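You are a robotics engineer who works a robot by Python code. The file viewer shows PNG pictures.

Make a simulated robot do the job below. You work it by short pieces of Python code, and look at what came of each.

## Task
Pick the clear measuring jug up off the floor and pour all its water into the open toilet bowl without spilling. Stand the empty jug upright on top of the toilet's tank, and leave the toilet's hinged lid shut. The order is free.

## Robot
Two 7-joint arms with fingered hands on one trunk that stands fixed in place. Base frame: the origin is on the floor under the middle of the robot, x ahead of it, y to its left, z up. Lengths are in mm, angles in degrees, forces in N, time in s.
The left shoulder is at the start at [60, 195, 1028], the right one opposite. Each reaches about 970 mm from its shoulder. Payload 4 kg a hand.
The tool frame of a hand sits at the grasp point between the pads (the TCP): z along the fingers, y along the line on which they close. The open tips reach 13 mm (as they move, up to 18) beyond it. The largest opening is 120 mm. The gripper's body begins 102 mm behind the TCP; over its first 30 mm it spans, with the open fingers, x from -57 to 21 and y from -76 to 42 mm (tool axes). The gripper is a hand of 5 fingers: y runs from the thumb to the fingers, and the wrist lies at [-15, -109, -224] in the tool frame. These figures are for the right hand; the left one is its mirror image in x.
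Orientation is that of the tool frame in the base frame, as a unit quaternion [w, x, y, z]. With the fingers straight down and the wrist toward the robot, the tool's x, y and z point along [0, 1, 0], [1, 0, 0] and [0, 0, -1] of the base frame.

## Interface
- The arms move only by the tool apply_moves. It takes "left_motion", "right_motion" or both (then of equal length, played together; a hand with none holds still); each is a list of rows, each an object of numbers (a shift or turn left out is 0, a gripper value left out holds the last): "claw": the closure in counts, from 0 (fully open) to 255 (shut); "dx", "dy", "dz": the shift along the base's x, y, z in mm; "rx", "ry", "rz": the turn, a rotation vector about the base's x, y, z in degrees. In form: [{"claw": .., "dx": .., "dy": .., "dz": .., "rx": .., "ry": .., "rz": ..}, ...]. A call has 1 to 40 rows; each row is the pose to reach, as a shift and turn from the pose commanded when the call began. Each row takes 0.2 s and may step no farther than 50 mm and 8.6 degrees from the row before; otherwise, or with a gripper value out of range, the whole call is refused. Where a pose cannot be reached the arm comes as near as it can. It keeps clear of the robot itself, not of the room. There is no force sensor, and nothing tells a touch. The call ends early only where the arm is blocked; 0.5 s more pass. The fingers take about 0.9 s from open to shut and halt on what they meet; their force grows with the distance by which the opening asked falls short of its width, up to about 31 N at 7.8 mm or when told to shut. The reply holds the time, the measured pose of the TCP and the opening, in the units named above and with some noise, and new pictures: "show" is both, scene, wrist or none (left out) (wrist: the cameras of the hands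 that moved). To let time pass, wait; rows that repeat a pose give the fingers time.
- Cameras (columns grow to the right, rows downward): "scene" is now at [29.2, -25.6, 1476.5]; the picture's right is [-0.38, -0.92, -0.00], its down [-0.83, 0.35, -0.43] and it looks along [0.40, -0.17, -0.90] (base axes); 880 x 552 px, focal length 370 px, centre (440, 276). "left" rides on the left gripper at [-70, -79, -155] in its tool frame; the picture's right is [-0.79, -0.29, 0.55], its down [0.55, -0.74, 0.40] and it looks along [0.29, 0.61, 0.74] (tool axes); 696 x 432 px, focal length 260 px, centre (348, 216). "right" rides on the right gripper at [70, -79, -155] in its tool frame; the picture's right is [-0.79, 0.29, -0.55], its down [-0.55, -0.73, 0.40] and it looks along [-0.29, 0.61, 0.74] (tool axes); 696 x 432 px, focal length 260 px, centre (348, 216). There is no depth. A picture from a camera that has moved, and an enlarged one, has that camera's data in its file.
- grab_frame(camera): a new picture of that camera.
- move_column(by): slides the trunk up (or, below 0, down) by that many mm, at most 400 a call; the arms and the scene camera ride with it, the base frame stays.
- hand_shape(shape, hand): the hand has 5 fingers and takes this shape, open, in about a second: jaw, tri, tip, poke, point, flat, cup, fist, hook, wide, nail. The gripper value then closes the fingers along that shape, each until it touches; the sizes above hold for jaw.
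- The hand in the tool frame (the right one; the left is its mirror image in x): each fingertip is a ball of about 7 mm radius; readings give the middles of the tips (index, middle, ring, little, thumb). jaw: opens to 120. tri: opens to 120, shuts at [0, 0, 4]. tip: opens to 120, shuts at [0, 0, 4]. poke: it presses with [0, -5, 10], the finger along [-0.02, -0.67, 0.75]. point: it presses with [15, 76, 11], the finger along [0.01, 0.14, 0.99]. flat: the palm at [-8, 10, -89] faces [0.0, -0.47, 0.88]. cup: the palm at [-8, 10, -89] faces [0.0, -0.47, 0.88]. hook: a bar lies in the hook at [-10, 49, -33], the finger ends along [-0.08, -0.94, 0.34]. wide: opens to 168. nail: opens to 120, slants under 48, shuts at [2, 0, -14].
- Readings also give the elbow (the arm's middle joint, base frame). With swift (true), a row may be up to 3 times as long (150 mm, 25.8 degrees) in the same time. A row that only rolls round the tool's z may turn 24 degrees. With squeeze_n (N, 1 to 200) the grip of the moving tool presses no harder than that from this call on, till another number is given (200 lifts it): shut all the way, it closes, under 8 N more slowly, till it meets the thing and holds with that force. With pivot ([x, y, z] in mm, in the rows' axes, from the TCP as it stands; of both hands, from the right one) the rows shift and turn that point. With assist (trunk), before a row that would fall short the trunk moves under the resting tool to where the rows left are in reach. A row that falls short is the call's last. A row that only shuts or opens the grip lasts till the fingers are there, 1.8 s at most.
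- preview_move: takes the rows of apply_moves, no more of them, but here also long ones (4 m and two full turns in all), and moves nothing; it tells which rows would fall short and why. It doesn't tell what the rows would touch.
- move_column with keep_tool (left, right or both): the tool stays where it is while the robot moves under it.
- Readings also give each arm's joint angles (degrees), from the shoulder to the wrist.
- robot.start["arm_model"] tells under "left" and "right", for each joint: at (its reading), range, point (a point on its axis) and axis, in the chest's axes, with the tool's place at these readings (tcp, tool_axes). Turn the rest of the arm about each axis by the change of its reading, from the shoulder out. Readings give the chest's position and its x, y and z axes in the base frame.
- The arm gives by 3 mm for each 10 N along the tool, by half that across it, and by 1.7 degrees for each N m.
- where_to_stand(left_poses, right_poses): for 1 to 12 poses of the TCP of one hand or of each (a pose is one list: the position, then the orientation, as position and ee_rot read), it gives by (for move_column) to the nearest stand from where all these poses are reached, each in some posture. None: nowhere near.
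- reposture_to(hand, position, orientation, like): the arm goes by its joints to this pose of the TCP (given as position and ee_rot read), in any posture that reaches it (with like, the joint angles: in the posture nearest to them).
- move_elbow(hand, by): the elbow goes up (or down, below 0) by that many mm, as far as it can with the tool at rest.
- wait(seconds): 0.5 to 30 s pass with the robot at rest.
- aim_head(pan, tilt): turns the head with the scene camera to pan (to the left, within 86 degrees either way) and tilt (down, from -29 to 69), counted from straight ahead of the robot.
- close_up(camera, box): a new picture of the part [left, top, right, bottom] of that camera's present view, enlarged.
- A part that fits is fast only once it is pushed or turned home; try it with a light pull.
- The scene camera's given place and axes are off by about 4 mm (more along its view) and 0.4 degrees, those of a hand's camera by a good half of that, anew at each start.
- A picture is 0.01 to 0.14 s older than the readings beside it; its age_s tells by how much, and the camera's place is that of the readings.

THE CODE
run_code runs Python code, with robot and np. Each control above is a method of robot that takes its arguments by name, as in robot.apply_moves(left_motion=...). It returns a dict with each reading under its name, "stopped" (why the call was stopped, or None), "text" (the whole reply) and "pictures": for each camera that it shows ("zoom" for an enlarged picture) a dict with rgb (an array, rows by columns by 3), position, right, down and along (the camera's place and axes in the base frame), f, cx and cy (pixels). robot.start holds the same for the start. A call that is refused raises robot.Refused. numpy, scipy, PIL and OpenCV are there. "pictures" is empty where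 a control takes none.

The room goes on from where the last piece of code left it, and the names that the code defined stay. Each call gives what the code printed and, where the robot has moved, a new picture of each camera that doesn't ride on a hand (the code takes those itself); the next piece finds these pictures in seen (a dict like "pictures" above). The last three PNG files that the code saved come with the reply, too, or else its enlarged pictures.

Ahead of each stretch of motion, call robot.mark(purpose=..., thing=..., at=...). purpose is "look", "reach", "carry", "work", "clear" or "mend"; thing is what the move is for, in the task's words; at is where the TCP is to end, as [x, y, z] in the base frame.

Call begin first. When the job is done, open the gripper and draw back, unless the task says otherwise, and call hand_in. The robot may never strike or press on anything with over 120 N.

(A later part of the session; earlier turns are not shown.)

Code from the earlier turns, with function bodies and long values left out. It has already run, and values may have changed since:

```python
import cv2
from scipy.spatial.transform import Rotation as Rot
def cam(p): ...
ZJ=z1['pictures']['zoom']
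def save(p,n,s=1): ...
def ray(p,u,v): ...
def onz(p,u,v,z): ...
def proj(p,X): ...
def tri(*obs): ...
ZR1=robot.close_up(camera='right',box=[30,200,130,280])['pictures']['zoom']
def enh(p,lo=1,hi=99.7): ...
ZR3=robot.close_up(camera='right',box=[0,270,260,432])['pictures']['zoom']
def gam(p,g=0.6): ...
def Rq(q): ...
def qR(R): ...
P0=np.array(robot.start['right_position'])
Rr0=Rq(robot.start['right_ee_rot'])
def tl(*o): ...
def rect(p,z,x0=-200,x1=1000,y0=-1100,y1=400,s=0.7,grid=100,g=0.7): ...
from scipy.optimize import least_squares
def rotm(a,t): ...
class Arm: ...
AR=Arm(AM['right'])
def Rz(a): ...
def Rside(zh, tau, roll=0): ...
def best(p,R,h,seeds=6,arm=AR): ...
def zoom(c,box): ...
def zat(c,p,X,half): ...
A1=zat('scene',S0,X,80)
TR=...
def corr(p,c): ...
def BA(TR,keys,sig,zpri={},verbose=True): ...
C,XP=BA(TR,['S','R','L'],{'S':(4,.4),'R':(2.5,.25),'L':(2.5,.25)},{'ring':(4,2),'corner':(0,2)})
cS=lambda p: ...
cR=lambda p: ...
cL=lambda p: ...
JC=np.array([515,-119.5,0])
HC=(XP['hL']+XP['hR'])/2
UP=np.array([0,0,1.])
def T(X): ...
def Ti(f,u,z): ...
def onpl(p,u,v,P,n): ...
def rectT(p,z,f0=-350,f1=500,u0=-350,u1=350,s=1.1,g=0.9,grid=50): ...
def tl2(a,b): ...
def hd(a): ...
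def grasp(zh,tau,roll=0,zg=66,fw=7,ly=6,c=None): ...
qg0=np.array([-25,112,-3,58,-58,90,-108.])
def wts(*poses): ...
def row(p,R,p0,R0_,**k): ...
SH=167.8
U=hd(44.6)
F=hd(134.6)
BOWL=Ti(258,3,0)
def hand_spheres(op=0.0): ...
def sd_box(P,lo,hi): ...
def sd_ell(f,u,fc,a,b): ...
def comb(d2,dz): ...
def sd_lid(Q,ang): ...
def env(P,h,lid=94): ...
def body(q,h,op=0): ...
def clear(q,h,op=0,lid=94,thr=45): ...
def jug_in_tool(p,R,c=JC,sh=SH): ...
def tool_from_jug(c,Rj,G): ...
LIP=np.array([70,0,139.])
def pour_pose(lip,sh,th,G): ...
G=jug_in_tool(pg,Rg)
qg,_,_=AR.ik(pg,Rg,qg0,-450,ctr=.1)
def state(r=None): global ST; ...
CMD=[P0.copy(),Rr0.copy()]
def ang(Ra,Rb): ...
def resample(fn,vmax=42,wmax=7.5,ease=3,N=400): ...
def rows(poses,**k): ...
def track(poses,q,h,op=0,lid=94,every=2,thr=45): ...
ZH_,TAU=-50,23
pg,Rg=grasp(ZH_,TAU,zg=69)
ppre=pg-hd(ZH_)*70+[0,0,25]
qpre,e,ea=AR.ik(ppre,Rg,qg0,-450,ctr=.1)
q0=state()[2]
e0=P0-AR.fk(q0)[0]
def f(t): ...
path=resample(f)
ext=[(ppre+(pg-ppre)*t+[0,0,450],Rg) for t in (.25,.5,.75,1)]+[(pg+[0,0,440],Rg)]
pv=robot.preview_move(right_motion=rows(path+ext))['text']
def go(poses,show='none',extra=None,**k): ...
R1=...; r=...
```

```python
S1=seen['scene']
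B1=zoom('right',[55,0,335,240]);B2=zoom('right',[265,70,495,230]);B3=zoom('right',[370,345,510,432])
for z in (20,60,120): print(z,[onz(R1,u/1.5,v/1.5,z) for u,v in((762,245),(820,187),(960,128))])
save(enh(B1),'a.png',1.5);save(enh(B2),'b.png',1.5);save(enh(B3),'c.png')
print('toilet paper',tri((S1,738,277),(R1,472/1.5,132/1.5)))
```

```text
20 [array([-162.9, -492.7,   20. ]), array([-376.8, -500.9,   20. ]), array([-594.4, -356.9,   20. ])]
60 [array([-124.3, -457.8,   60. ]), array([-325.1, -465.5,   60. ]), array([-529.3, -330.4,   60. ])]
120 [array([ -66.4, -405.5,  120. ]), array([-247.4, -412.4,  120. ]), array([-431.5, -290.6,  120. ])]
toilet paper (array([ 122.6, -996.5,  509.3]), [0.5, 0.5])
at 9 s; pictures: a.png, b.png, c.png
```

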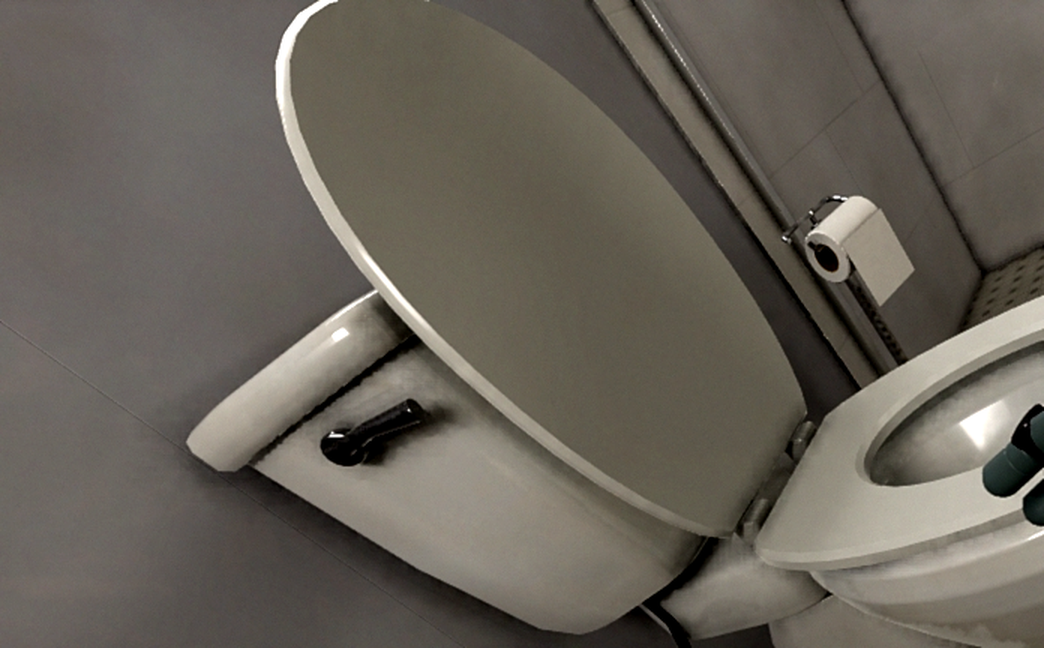

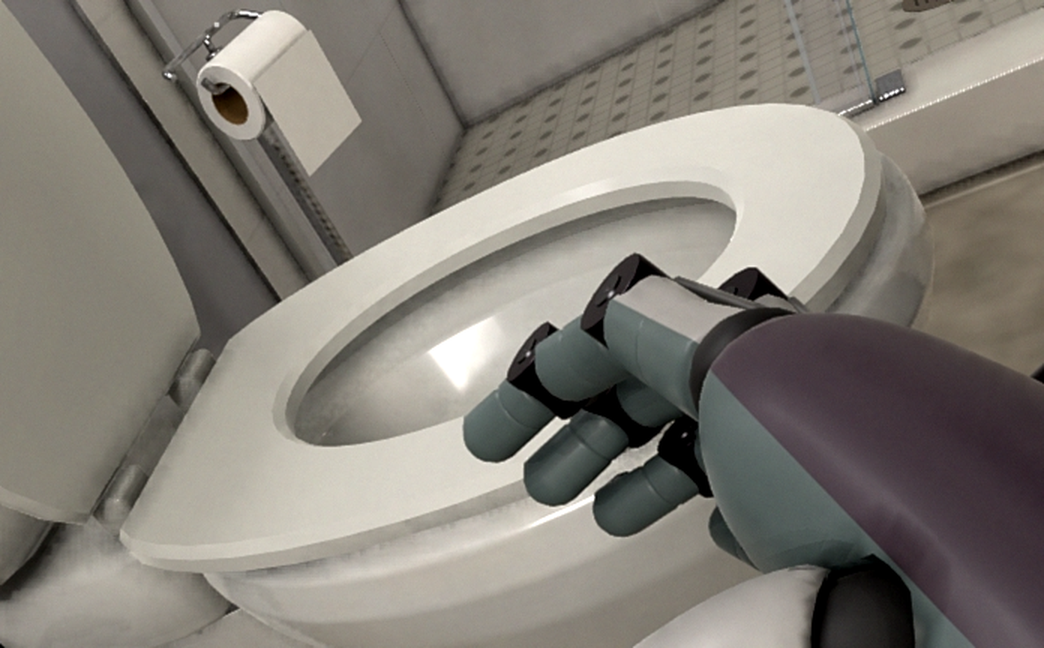

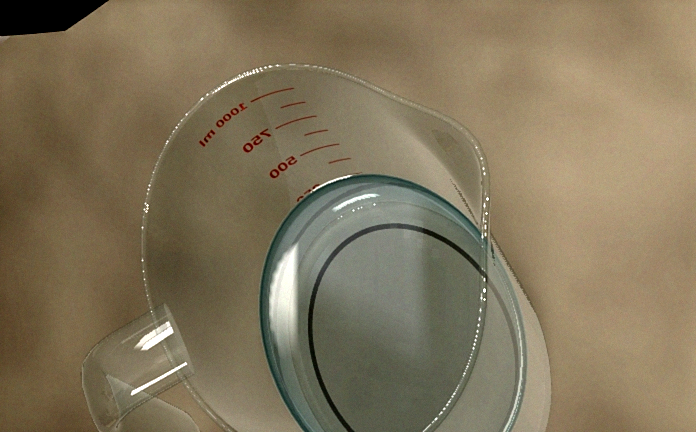

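```python
def circ(c,r,z,n=72): a=np.linspace(0,2*np.pi,n); return np.c_[c[0]+r*np.cos(a),c[1]+r*np.sin(a),np.full(n,z)]
def draw(im,p,curves,col=(255,0,0),s=1):
    im=np.ascontiguousarray(im)
    if s!=1: im=cv2.resize(im,None,fx=s,fy=s,interpolation=cv2.INTER_CUBIC)
    for c in curves:
        ok=((np.array(c)-p['position'])@p['along'])>5
        if ok.sum()>1: cv2.polylines(im,[np.round(proj(p,np.array(c)[ok])*s*8).astype(np.int32)],False,col,1,cv2.LINE_AA,3)
    return im
def jug_curves(c,Rj):
    L=[circ([0,0],48,0),circ([0,0],59,140),np.array([[48,33,140],[70,0,139],[48,-33,140]]),np.array([[-58,0,124],[-94,0,122],[-95,0,28]])]
    return [c+x@Rj.T for x in L]
save(draw(enh(B3),B3,jug_curves(JC,Rz(SH))+[circ(JC,50.5,37.6)]),'a.png')
a=np.linspace(0,2*np.pi,80)
seat=[np.array([Ti(258+148*np.cos(t),3+106*np.sin(t),z) for t in a]) for z in (410,)]+[np.array([Ti(250+222*np.cos(t),3+176*np.sin(t),410) for t in a]),np.array([XP['hL'],XP['hR']])]
save(draw(enh(B2),B2,seat,s=1.5),'b.png')
def lid_curve(ang_,w=0):
    b=np.radians(ang_);e=np.cos(b)*F+np.sin(b)*UP;n=-np.sin(b)*F+np.cos(b)*UP
    return np.array([HC+e*(260+212*np.cos(t))+U*(3+172*np.sin(t))+n*w for t in np.linspace(-1.7,1.7,60)])
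tank=np.array([Ti(f,u,725) for f,u in((-252,-245),(-252,245),(-165,243),(-65,185),(-65,-185))])
save(draw(enh(B1),B1,[lid_curve(94),tank],s=1.5),'c.png')
for z in (200,250,300): print(z,[onz(R1,u/1.5,v/1.5,z) for u,v in((762,245),(820,187),(975,177))],onz(cR(ZR3),20,170,z))
```

```text
200 [array([  10.8, -335.7,  200. ]), array([-143.9, -341.6,  200. ]), array([-183.8, -168.9,  200. ])] [ 258.  -200.2  200. ]
250 [array([  59.1, -292.1,  250. ]), array([ -79.2, -297.4,  250. ]), array([-114.8, -143.1,  250. ])] [ 261.  -215.1  250. ]
300 [array([ 107.3, -248.5,  300. ]), array([ -14.5, -253.1,  300. ]), array([ -45.9, -117.2,  300. ])] [ 264.1 -230.   300. ]
at 9 s; pictures: a.png, b.png, c.png
```

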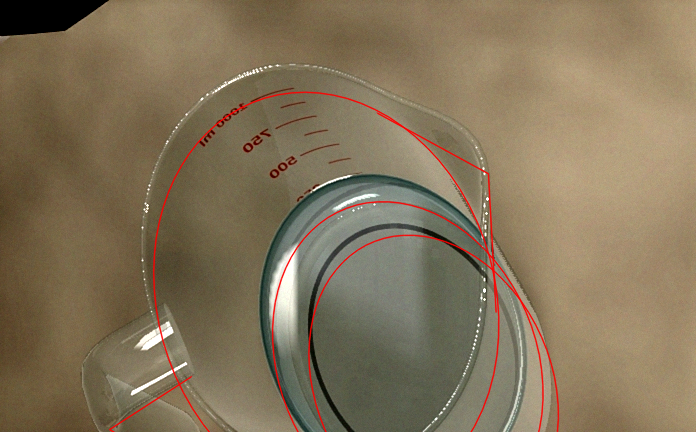

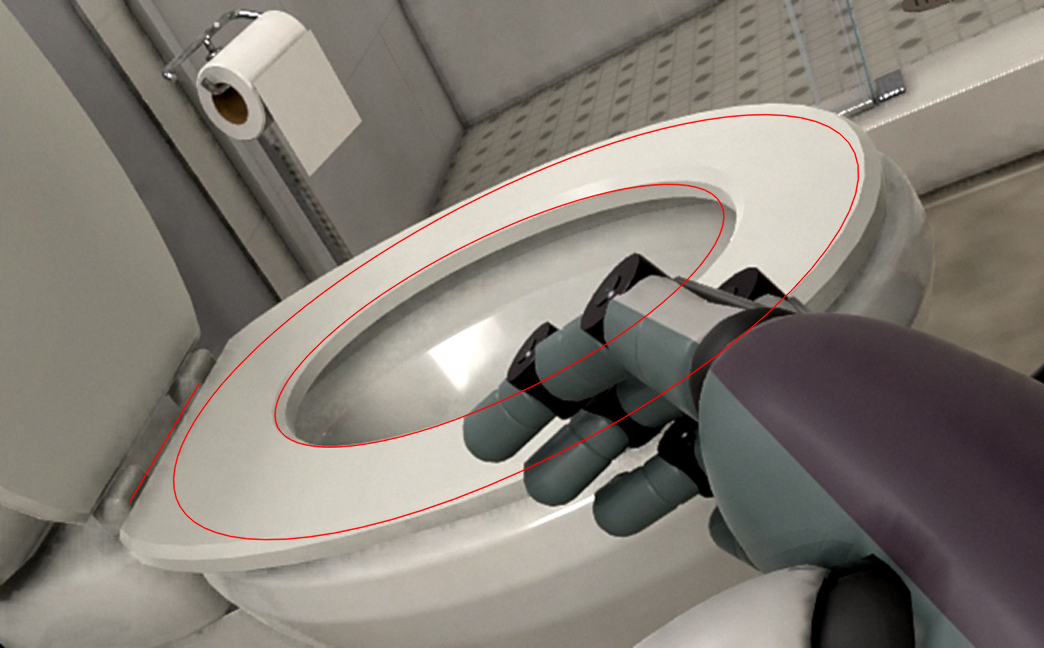

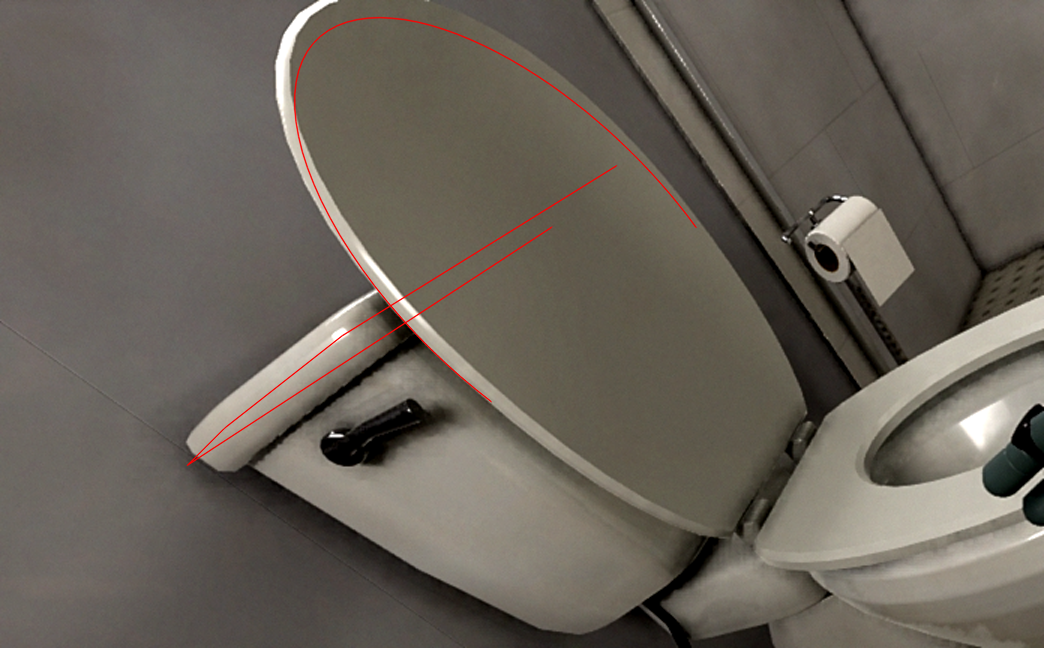

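```python
r=robot.move_column(by=-400);print(r['text']);p,R,q,h=state(r)
R2=robot.grab_frame(camera='right')['pictures']['right'];L2=robot.grab_frame(camera='left')['pictures']['left']
ZL2=zat('left',L2,JC+[0,0,80],65)
save(draw(enh(R2),R2,jug_curves(JC,Rz(SH)),s=1.5),'a.png');save(draw(enh(ZL2),ZL2,jug_curves(JC,Rz(SH)),s=1.5),'b.png')
```

```text
time_s: 14.0
left_position: [613.8, -1.1, 754.2]
left_ee_rot: [-0.001, 0.707, 0.707, -0.001]
left_grip_width: 119.9
left_shape: jaw
left_fingertips: [[-5.7, 66.5, 5.7], [11.3, 67.1, 5.3], [28.0, 67.5, -0.8], [42.9, 68.6, -18.1], [0.2, -66.9, 2.2]]
left_joint angles: [-37.2, 22.4, 1.3, 88.1, -45.1, 57.2, 52.8]
left_elbow: [195.4, 204.2, 959.6]
right_position: [477.1, -65.9, 145.6]
right_ee_rot: [0.235, 0.756, -0.352, 0.499]
right_grip_width: 168.0
right_shape: wide
right_fingertips: [[5.5, 91.1, -12.0], [-11.1, 91.1, -13.0], [-28.9, 91.3, -16.8], [-46.1, 90.1, -34.0], [0.5, -89.9, -15.3]]
right_joint angles: [-26.7, 109.4, 6.8, 70.7, -65.8, 97.6, -101.8]
right_elbow: [342.2, -5.1, 537.9]
trunk travel left (down, up): [-50.0, 540.0]
chest position: [2.0, -0.3, 628.7]
chest axes: [[1.0, 0.0, -0.0019], [0.0, 1.0, -0.0006], [0.0019, 0.0006, 1.0]]
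head pan, tilt: [-22.6, 64.3]
at 14 s; pictures: scene, a.png, b.png
```

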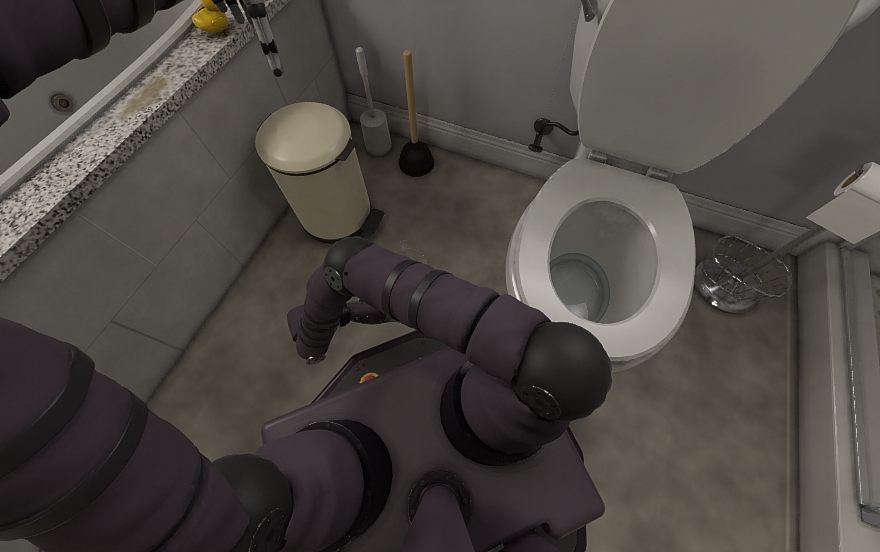

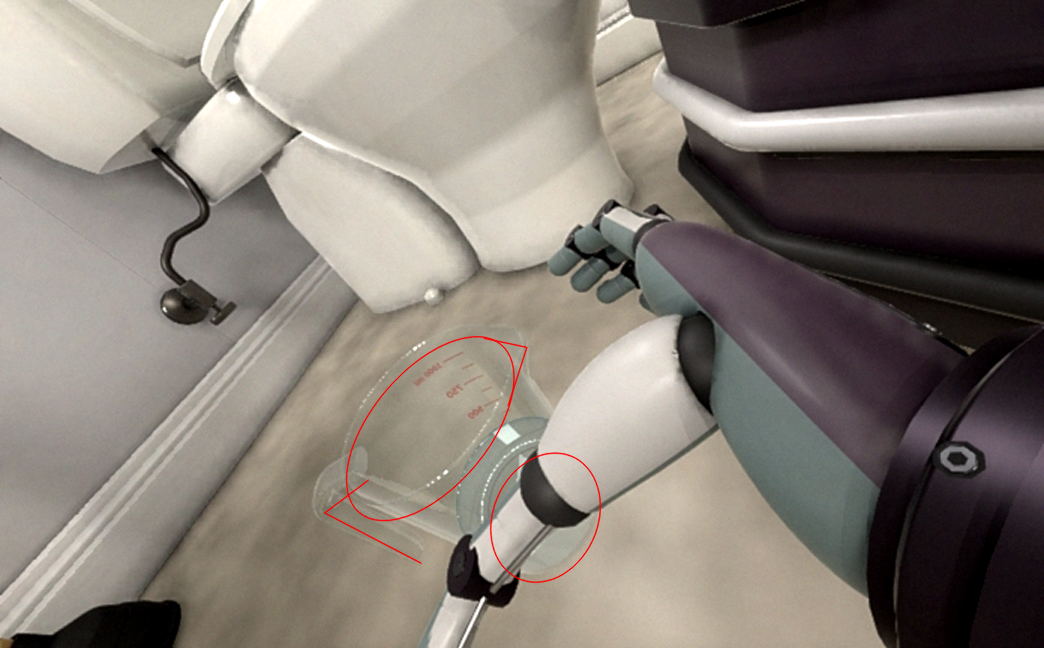

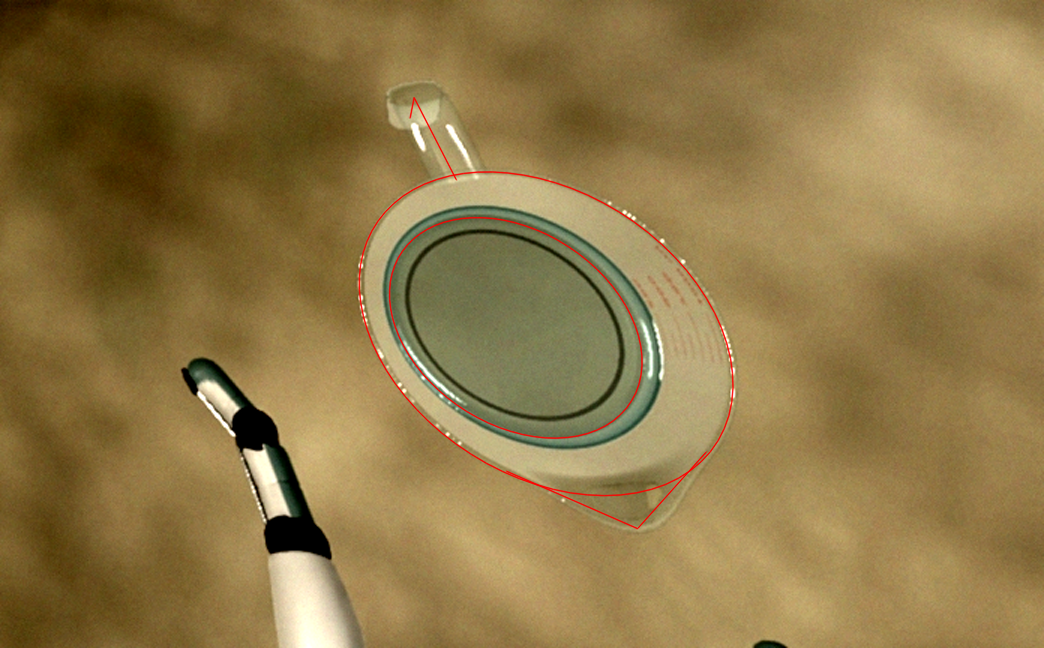

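```python
S2=seen['scene']
C1=zoom('right',[195,200,425,400])
save(enh(C1,10,90),'a.png',1.5)
tips=p+np.array(r['right_fingertips'])@R.T
print(proj(ZL2,tips)*1.5)
C2=zoom('scene',[490,120,730,380]);save(enh(C2),'b.png')
```

```text
[[791.4 669. ]
 [777.3 682.1]
 [762.6 703.5]
 [738.5 758.6]
 [214.2 379.1]]
at 14 s; pictures: a.png, b.png
```

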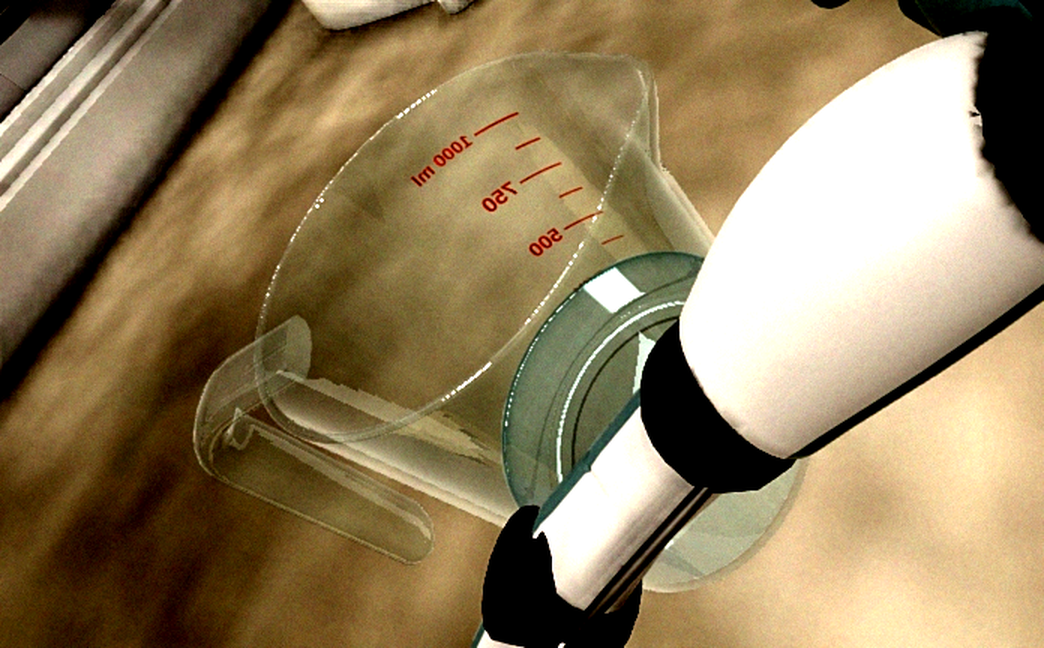

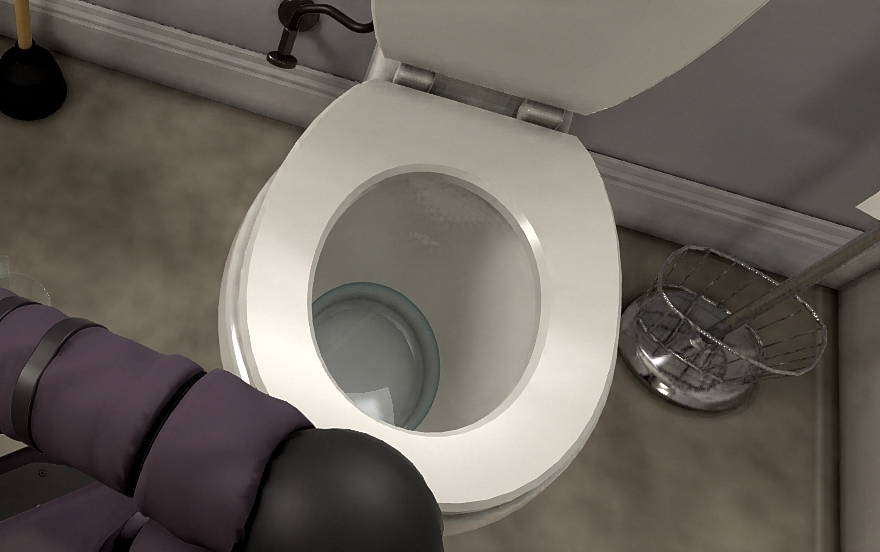

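```python
def corr2(p,c):
    B=np.c_[p['right'],p['down'],p['along']]; Bn=B@Rot.from_rotvec(np.radians(c[3:])).as_matrix()
    q=dict(p);q['position']=np.array(p['position'])+B@c[:3];q['right'],q['down'],q['along']=Bn.T
    return q
k=1/1.5
TR2={n:list(v) for n,v in TR.items() if n not in('seatL','seatR','spout','water')}
TR2['hL']+=[('R',B2,122*k,492*k),('S',C2,414,78)];TR2['hR']+=[('R',B2,191*k,375*k),('S',C2,542,116)]
TR2['lever']+=[('R',B1,416*k,409*k)]
TR2['ring']+=[('L',ZL2,514*k,325*k)]
TR2['plunger']+=[('S',S2,408,53.5)];TR2['brush']+=[('S',S2,359.5,49.5)]
TR2['valve']=[('S',A1,837,264),('S',C2,281,60),('R',R2,222*k,311*k)]
CIR={'rim':[('R',C1,[(x*k,y*k) for x,y in[(436,91),(400,116),(350,162),(320,201),(283,262),(262,325),(258,370),(280,420),(335,441),(400,425),(460,388),(490,364),(540,308)]]),
 ('R',B3,[(292,65),(245,73),(200,102),(165,150),(147,208),(143,260),(152,312),(215,415),(440,412),(472,360)]),
 ('L',ZL2,[(x*k,y*k) for x,y in[(490,171),(430,182),(380,215),(360,270),(367,325),(402,387),(450,436),(550,180),(625,213),(682,262),(725,335),(734,385)]]),
 ('R',ZR1,[(330,121),(270,133),(215,165),(400,128),(465,200),(463,250),(430,278),(350,309)]),
 ('S',ZJ,[(312,275),(325,222),(365,180),(440,160),(500,175),(545,220),(557,270),(550,310),(322,320)])],
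 'water':[('R',C1,[(x*k,y*k) for x,y in[(690,254),(650,253),(600,272),(550,317),(515,375),(502,435),(510,490)]]),
 ('R',B3,[(360,174),(305,197),(272,245),(260,305),(272,375),(430,190),(480,230),(515,290),(527,360)]),
 ('L',ZL2,[(x*k,y*k) for x,y in[(480,206),(410,232),(384,290),(410,365),(480,427),(560,448),(635,425),(664,360),(640,290),(570,229)]]),
 ('S',ZJ,[(349,345),(370,282),(447,248),(520,280),(546,340),(520,405),(450,435),(380,412)])],
 'foot':[('R',C1,[(x*k,y*k) for x,y in[(650,591),(690,588),(740,563),(780,520),(803,470)]]),('S',ZJ,[(385,425),(410,447),(455,458),(500,447)]),('R',ZR1,[(350,365),(410,355),(460,325)])]}
KNOWN=[('L',ZL2,203*k,372*k,tips[4]+R@[0,-2,1],4)]
def BA2(TR,CIR,KNOWN,zpri):
    keys=['S','R','L'];sig={'S':(4,.4),'R':(2.5,.25),'L':(2.5,.25)}
    names=list(TR); X0=np.array([tri(*[(p,u,v) for _,p,u,v in TR[n]])[0] for n in names])
    views=sorted({(kk,tuple(np.round(p['position']/20))) for n in TR for kk,p,_,_ in TR[n]}|{(kk,tuple(np.round(p['position']/20))) for n in CIR for kk,p,_ in CIR[n]})
    nv=len(views)
    def cc(x,kk,p):
        i=keys.index(kk);j=views.index((kk,tuple(np.round(p['position']/20))))
        return corr2(p,x[6*i:6*i+6]+x[25+6*j:31+6*j])
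    def res(x):
        r=[];J=x[18:25];X=x[25+6*nv:].reshape(-1,3)
        for i,kk in enumerate(keys): r+=list(x[6*i:6*i+6]/np.array([sig[kk][0]]*3+[sig[kk][1]]*3))
        r+=list((x[25:25+6*nv].reshape(-1,6)/np.array([1,1,1,.12,.12,.12])).ravel())
        for n,Xn in zip(names,X):
            for kk,p,u,v in TR[n]: r+=list((proj(cc(x,kk,p),Xn)[0]-[u,v])/max(1.5,p['f']/500))
            if n in zpri: r.append((Xn[2]-zpri[n][0])/zpri[n][1])
        for n,(rad,z) in (('rim',J[2:4]),('water',J[4:6]),('foot',(J[6],2))):
            for kk,p,pts in CIR[n]:
                q=cc(x,kk,p); r+=[(np.linalg.norm(onz(q,u,v,z)[:2]-J[:2])-rad)/1.2 for u,v in pts]
        for kk,p,u,v,Xk,s in KNOWN: r+=list((proj(cc(x,kk,p),Xk)[0]-[u,v])/s)
        return np.array(r)
    s=least_squares(res,np.r_[np.zeros(18),515,-119,59,145,50,38,48,np.zeros(6*nv),X0.ravel()],loss='soft_l1')
    x=s.x;print('cost',s.cost,len(s.fun))
    for i,kk in enumerate(keys):print(kk,[round(float(a),2) for a in x[6*i:6*i+6]])
    print('jug',x[18:25]);X=dict(zip(names,x[25+6*nv:].reshape(-1,3)))
    for n in names:print(n,X[n])
    return {kk:x[6*i:6*i+6] for i,kk in enumerate(keys)},X,x[18:25]
CC,XP2,JF=BA2(TR2,CIR,KNOWN,{'corner':(0,2),'ring':(4,2)})
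```

```text
cost 23.77317583326265 248
S [1.09, -1.63, -0.3, 0.3, -0.09, -0.09]
R [-0.42, 3.49, -0.38, -0.07, 0.2, -0.05]
L [0.49, -0.8, -2.07, -0.01, 0.1, -0.0]
jug [ 514.  -123.1   58.9  142.4   50.7   40.7   50.6]
plunger [ 988.4 -324.7  427. ]
brush [1121.  -218.9  385.4]
pedalR [ 791.5 -135.8   37.3]
pedalL [725.8 -73.2  43.5]
tabR [ 803.7 -106.8  351.2]
tabL [755.3 -61.4 352.6]
plbase [ 990.1 -325.7  104.3]
ring [ 512.6 -123.     5.1]
hL [ 478.  -618.5  409.2]
hR [ 380.  -718.   407.8]
lever [ 614.6 -578.4  658.9]
corner [1301.1 -160.    -0.1]
valve [ 741.2 -654.6  179.7]
at 14 s; pictures: none, as the robot has not moved
```

```python
JC=np.array([514,-123.,0]);LIP=np.array([71,0,141.])
kS=lambda p:corr2(p,CC['S']);kR=lambda p:corr2(p,CC['R']);kL=lambda p:corr2(p,CC['L'])
pg,Rg=grasp(ZH_,TAU,zg=68)
robot.mark(purpose='reach',thing='clear measuring jug',at=[float(a) for a in pg])
r=robot.move_column(by=-50);p,R,q,h=state(r);CMD[0]=CMD[0]-[0,0,450];print(p,CMD[0],h)
off=np.array([-1.5,1.5,1.5])
pa=CMD[0].copy();pb=pg-off
path=[(pa+(pb-pa)*t,Rg) for t in (.12,.34,.6,.82,.95,1)]
pv=robot.preview_move(right_motion=rows(path))['text'];print(pv)
if pv.startswith('every'):
    r=go(path,extra=[{'claw':c} for c in (0,0,0,12,26,40)]);print(r['right_fingertips'])
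    p,R,q,h=state()
    L3=zat('left',robot.grab_frame(camera='left')['pictures']['left'],JC+[0,0,80],65);R3=robot.grab_frame(camera='right')['pictures']['right']
    def jug_curves(c,Rj):
        L=[circ([0,0],50,0),circ([0,0],59,142.5),np.array([[48,33,142.5],[71,0,141],[48,-33,142.5]]),np.array([[-58,0,128],[-94,0,126],[-95,0,36]])]
        return [c+x@Rj.T for x in L]
    save(draw(enh(L3),kL(L3),jug_curves(JC,Rz(SH)),s=1.5),'a.png');save(draw(enh(R3),kR(R3),jug_curves(JC,Rz(SH)),s=1.5),'b.png')
```

```text
[477.3 -65.5  95.1] [479.1 -67.4  94. ] -449.20000000000005
every row is in reach
right fingertips at the last pose, as now bent (base frame): [[448.0, -176.0, 78.0], [443.0, -170.0, 62.0], [435.0, -162.0, 48.0], [422.0, -144.0, 39.0], [583.0, -55.0, 73.0]]
t 17.1 p [ 522.7 -125.6   67.5] err [-1.9  0.4  1. ] 0.2 q [ -20.7  111.9    0.5   65.   -70.2   93.3 -107.4] h -449.2 w 144.5
[[6.9, 78.1, -1.9], [-10.4, 78.1, -2.4], [-27.1, 79.3, -7.6], [-45.3, 79.5, -26.0], [0.0, -78.8, -4.5]]
at 17 s; pictures: scene, a.png, b.png
```

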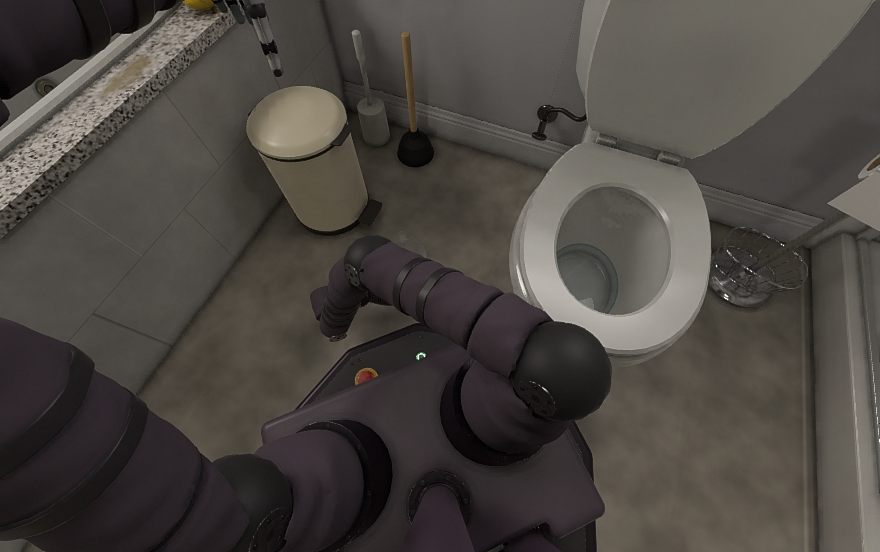

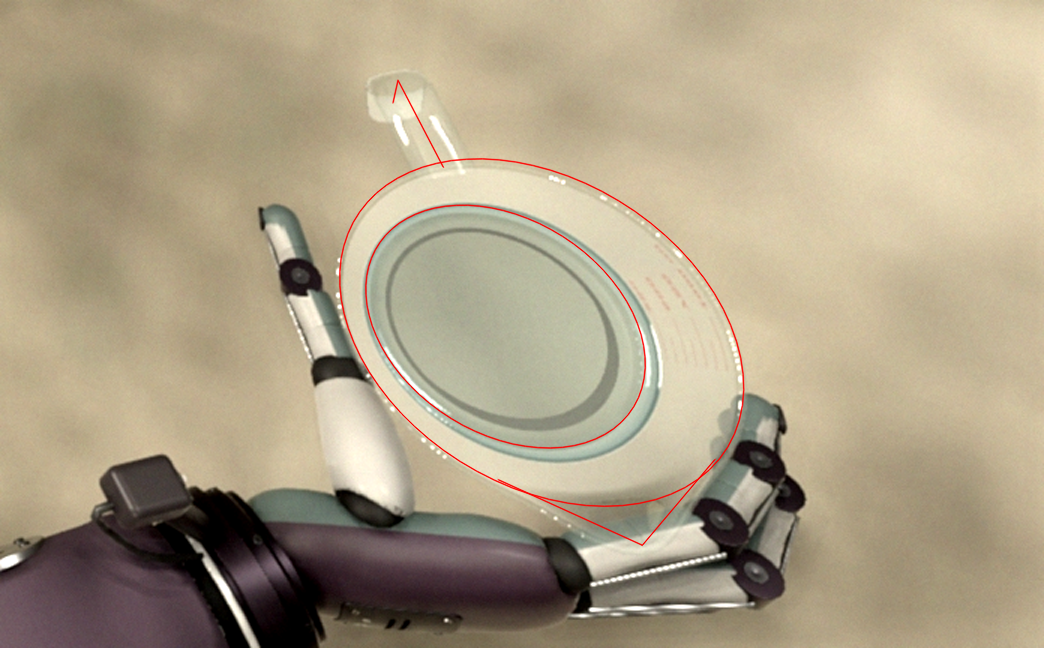

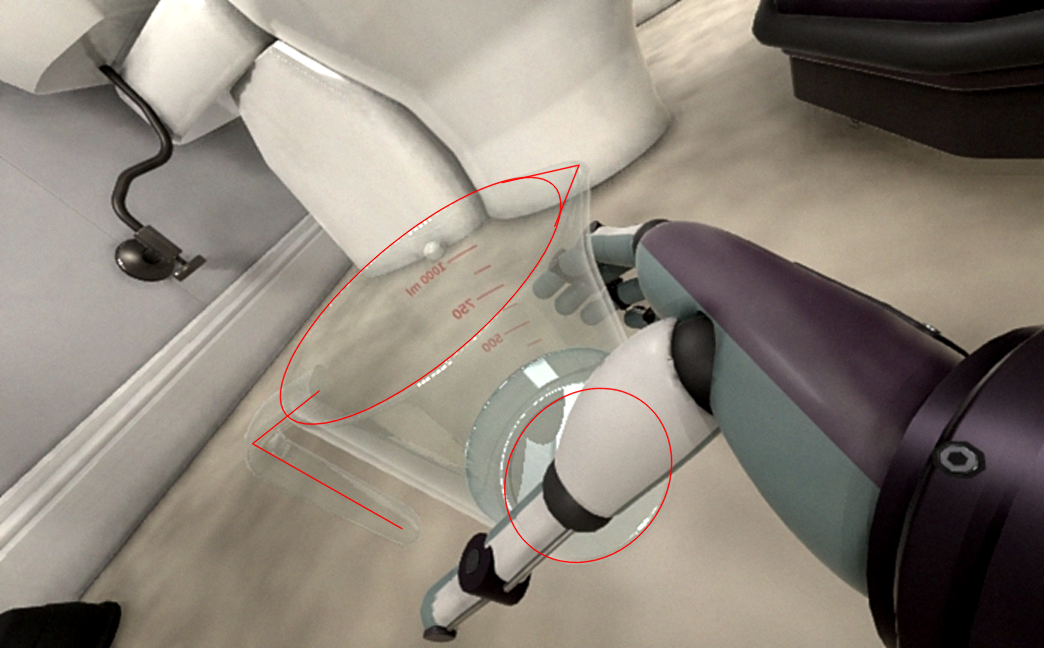

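```python
r=go([(CMD[0],CMD[1])]*3,extra=[{'claw':c} for c in (72,100,255)]);print(r['right_fingertips'])
p,R,q,h=state()
L4=zat('left',robot.grab_frame(camera='left')['pictures']['left'],JC+[0,0,80],65);R4=robot.grab_frame(camera='right')['pictures']['right']
save(draw(enh(L4),kL(L4),jug_curves(JC,Rz(SH)),s=1.5),'a.png');save(draw(enh(R4),kR(R4),jug_curves(JC,Rz(SH)),s=1.5),'b.png')
tp=p+np.array(r['right_fingertips'])@R.T;print(np.c_[np.linalg.norm(tp[:,:2]-JC[:2],axis=1),tp[:,2]])
save(rect(kL(L4),70,x0=400,x1=640,y0=-240,y1=40,s=3,grid=50),'c.png')
```

```text
t 19.6 p [ 522.3 -123.1   67.8] err [-2.3  2.9  1.3] 0.1 q [ -20.8  111.9    0.5   64.9  -70.2   93.4 -107.4] h -449.2 w 118.6
[[5.3, 65.2, 5.3], [-10.9, 65.6, 4.5], [-27.3, 61.5, -0.6], [-43.4, 64.0, -16.4], [0.5, -67.1, 1.5]]
[[60.2 70.7]
 [59.6 56.1]
 [55.6 43. ]
 [63.6 34.4]
 [73.7 67.6]]
at 20 s; pictures: scene, a.png, b.png, c.png
```

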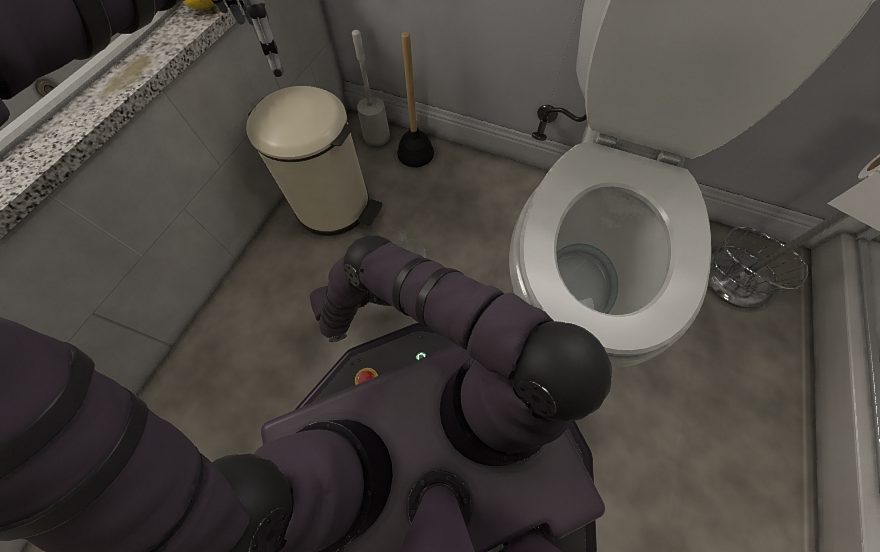

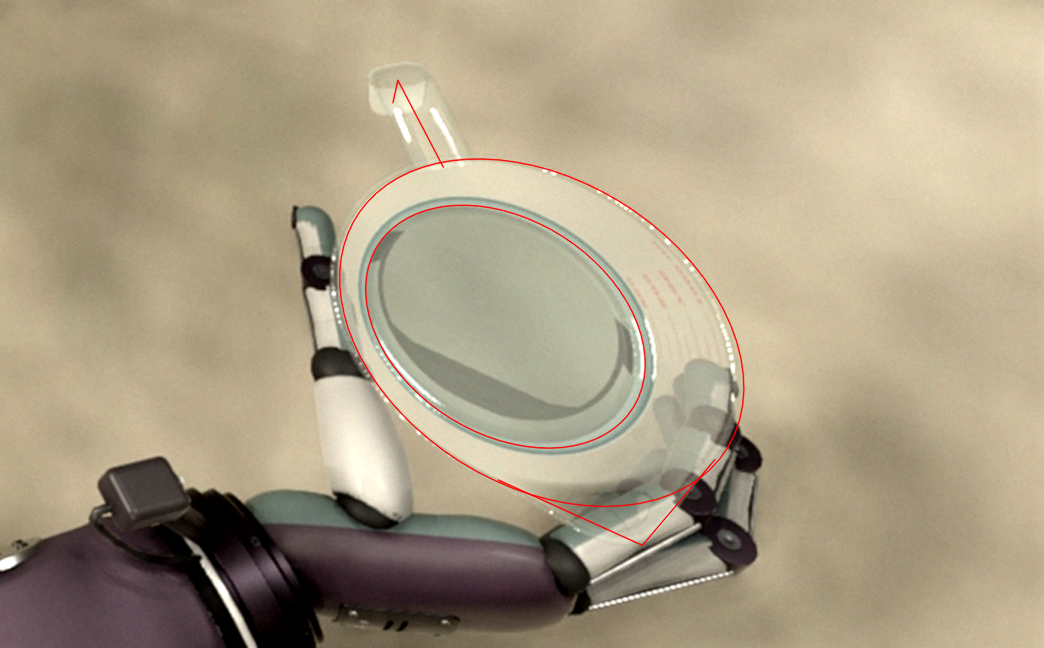

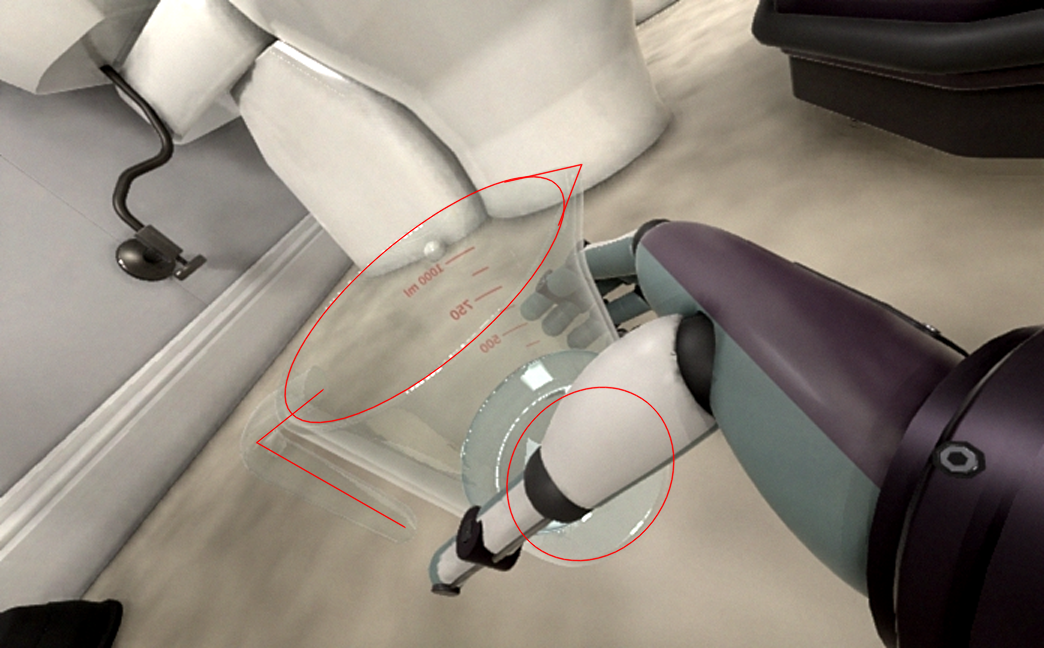

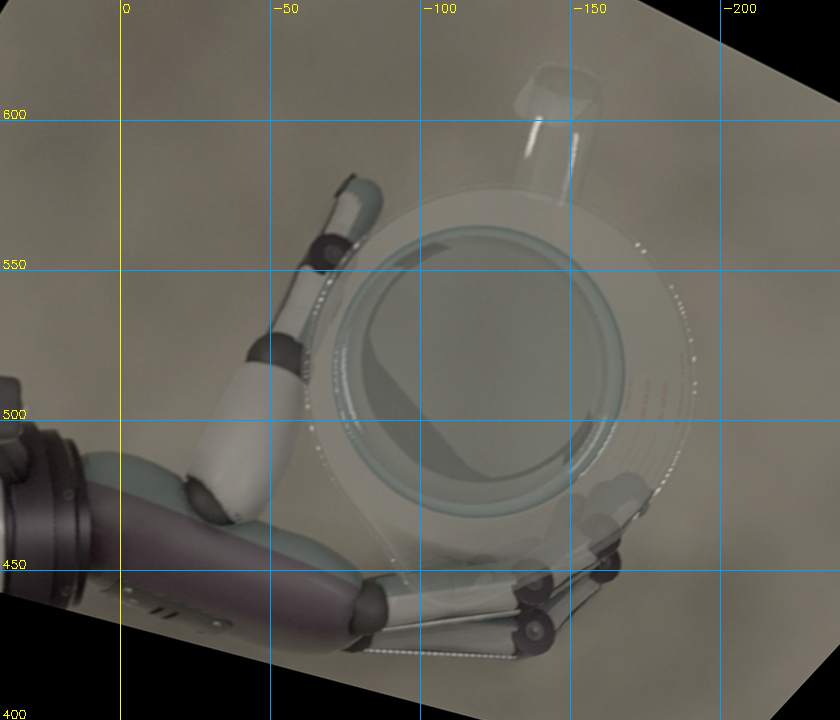

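```python
JC2=JC+[2.5,1.5,0]
G=jug_in_tool(p,R,JC2,SH)
robot.mark(purpose='carry',thing='clear measuring jug',at=[330,-500,545])
pa=CMD[0].copy()
r=go([(pa+[0,0,z],Rg) for z in (5,16,30,40)]);print(r['right_fingertips'])
def jug_now():
    p,R,q,h=state();return p+R@G[0],R@G[1]
def check(n='a.png',left=True):
    c,Rj=jug_now();Rn=robot.grab_frame(camera='right')['pictures']['right']
    save(draw(enh(Rn),kR(Rn),jug_curves(c,Rj),s=1.5),n)
    if left:
        Ln=zat('left',robot.grab_frame(camera='left')['pictures']['left'],c+[0,0,80],70);save(draw(enh(Ln),kL(Ln),jug_curves(c,Rj),s=1.5),'b.png')
    return Rn
R5=check()
```

```text
t 20.9 p [ 521.7 -124.   107.3] err [-2.9  2.   0.8] 0.2 q [ -22.2  104.2    1.    74.9  -68.6   93.  -105.1] h -449.2 w 109.7
[[4.6, 63.0, 5.2], [-10.6, 62.4, 5.3], [-27.8, 60.7, 0.2], [-42.8, 58.4, -14.9], [-0.6, -61.3, 3.2]]
at 21 s; pictures: scene, a.png, b.png
```

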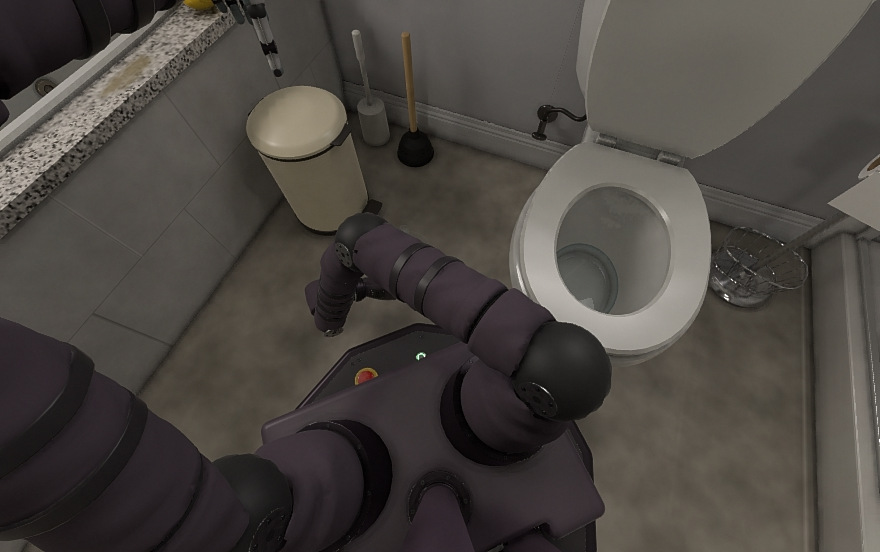

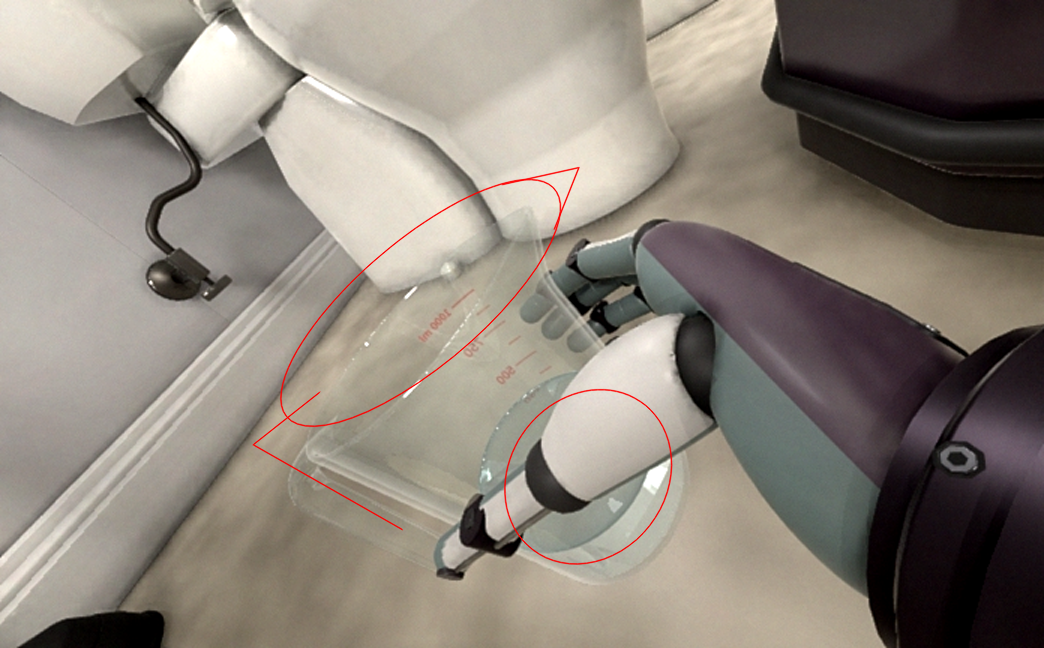

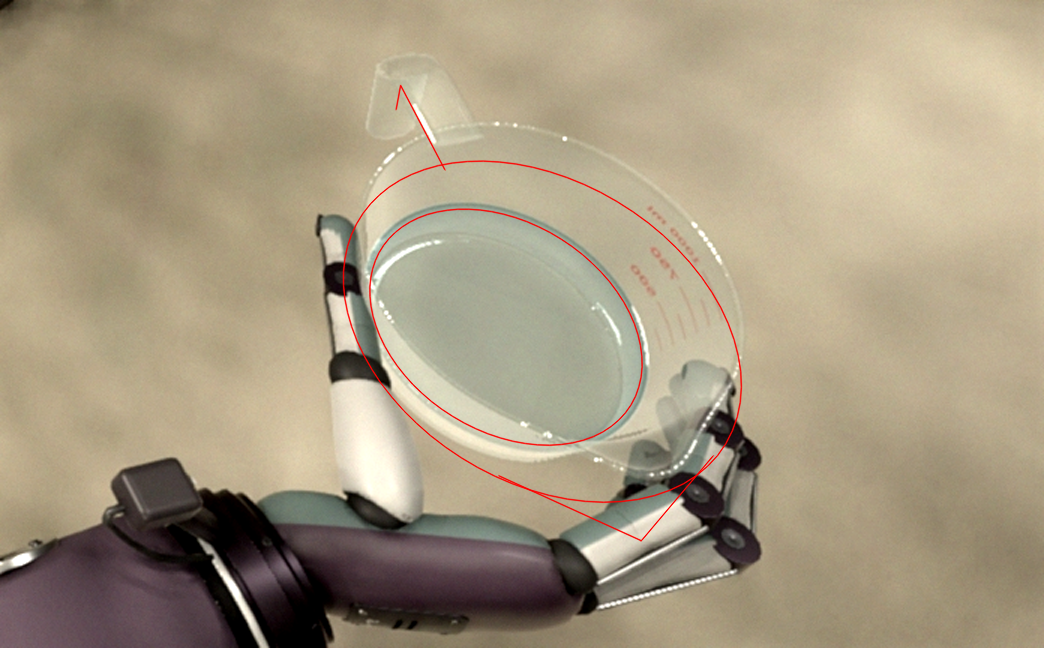

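```python
D1=zoom('right',[180,125,480,405]);D2=zat('left',robot.grab_frame(camera='left')['pictures']['left'],JC+[0,0,120],55)
save(enh(D1,10,90),'a.png',1.5);save(enh(D2,20,99),'b.png',1.5)
```

```text
at 21 s; pictures: a.png, b.png
```

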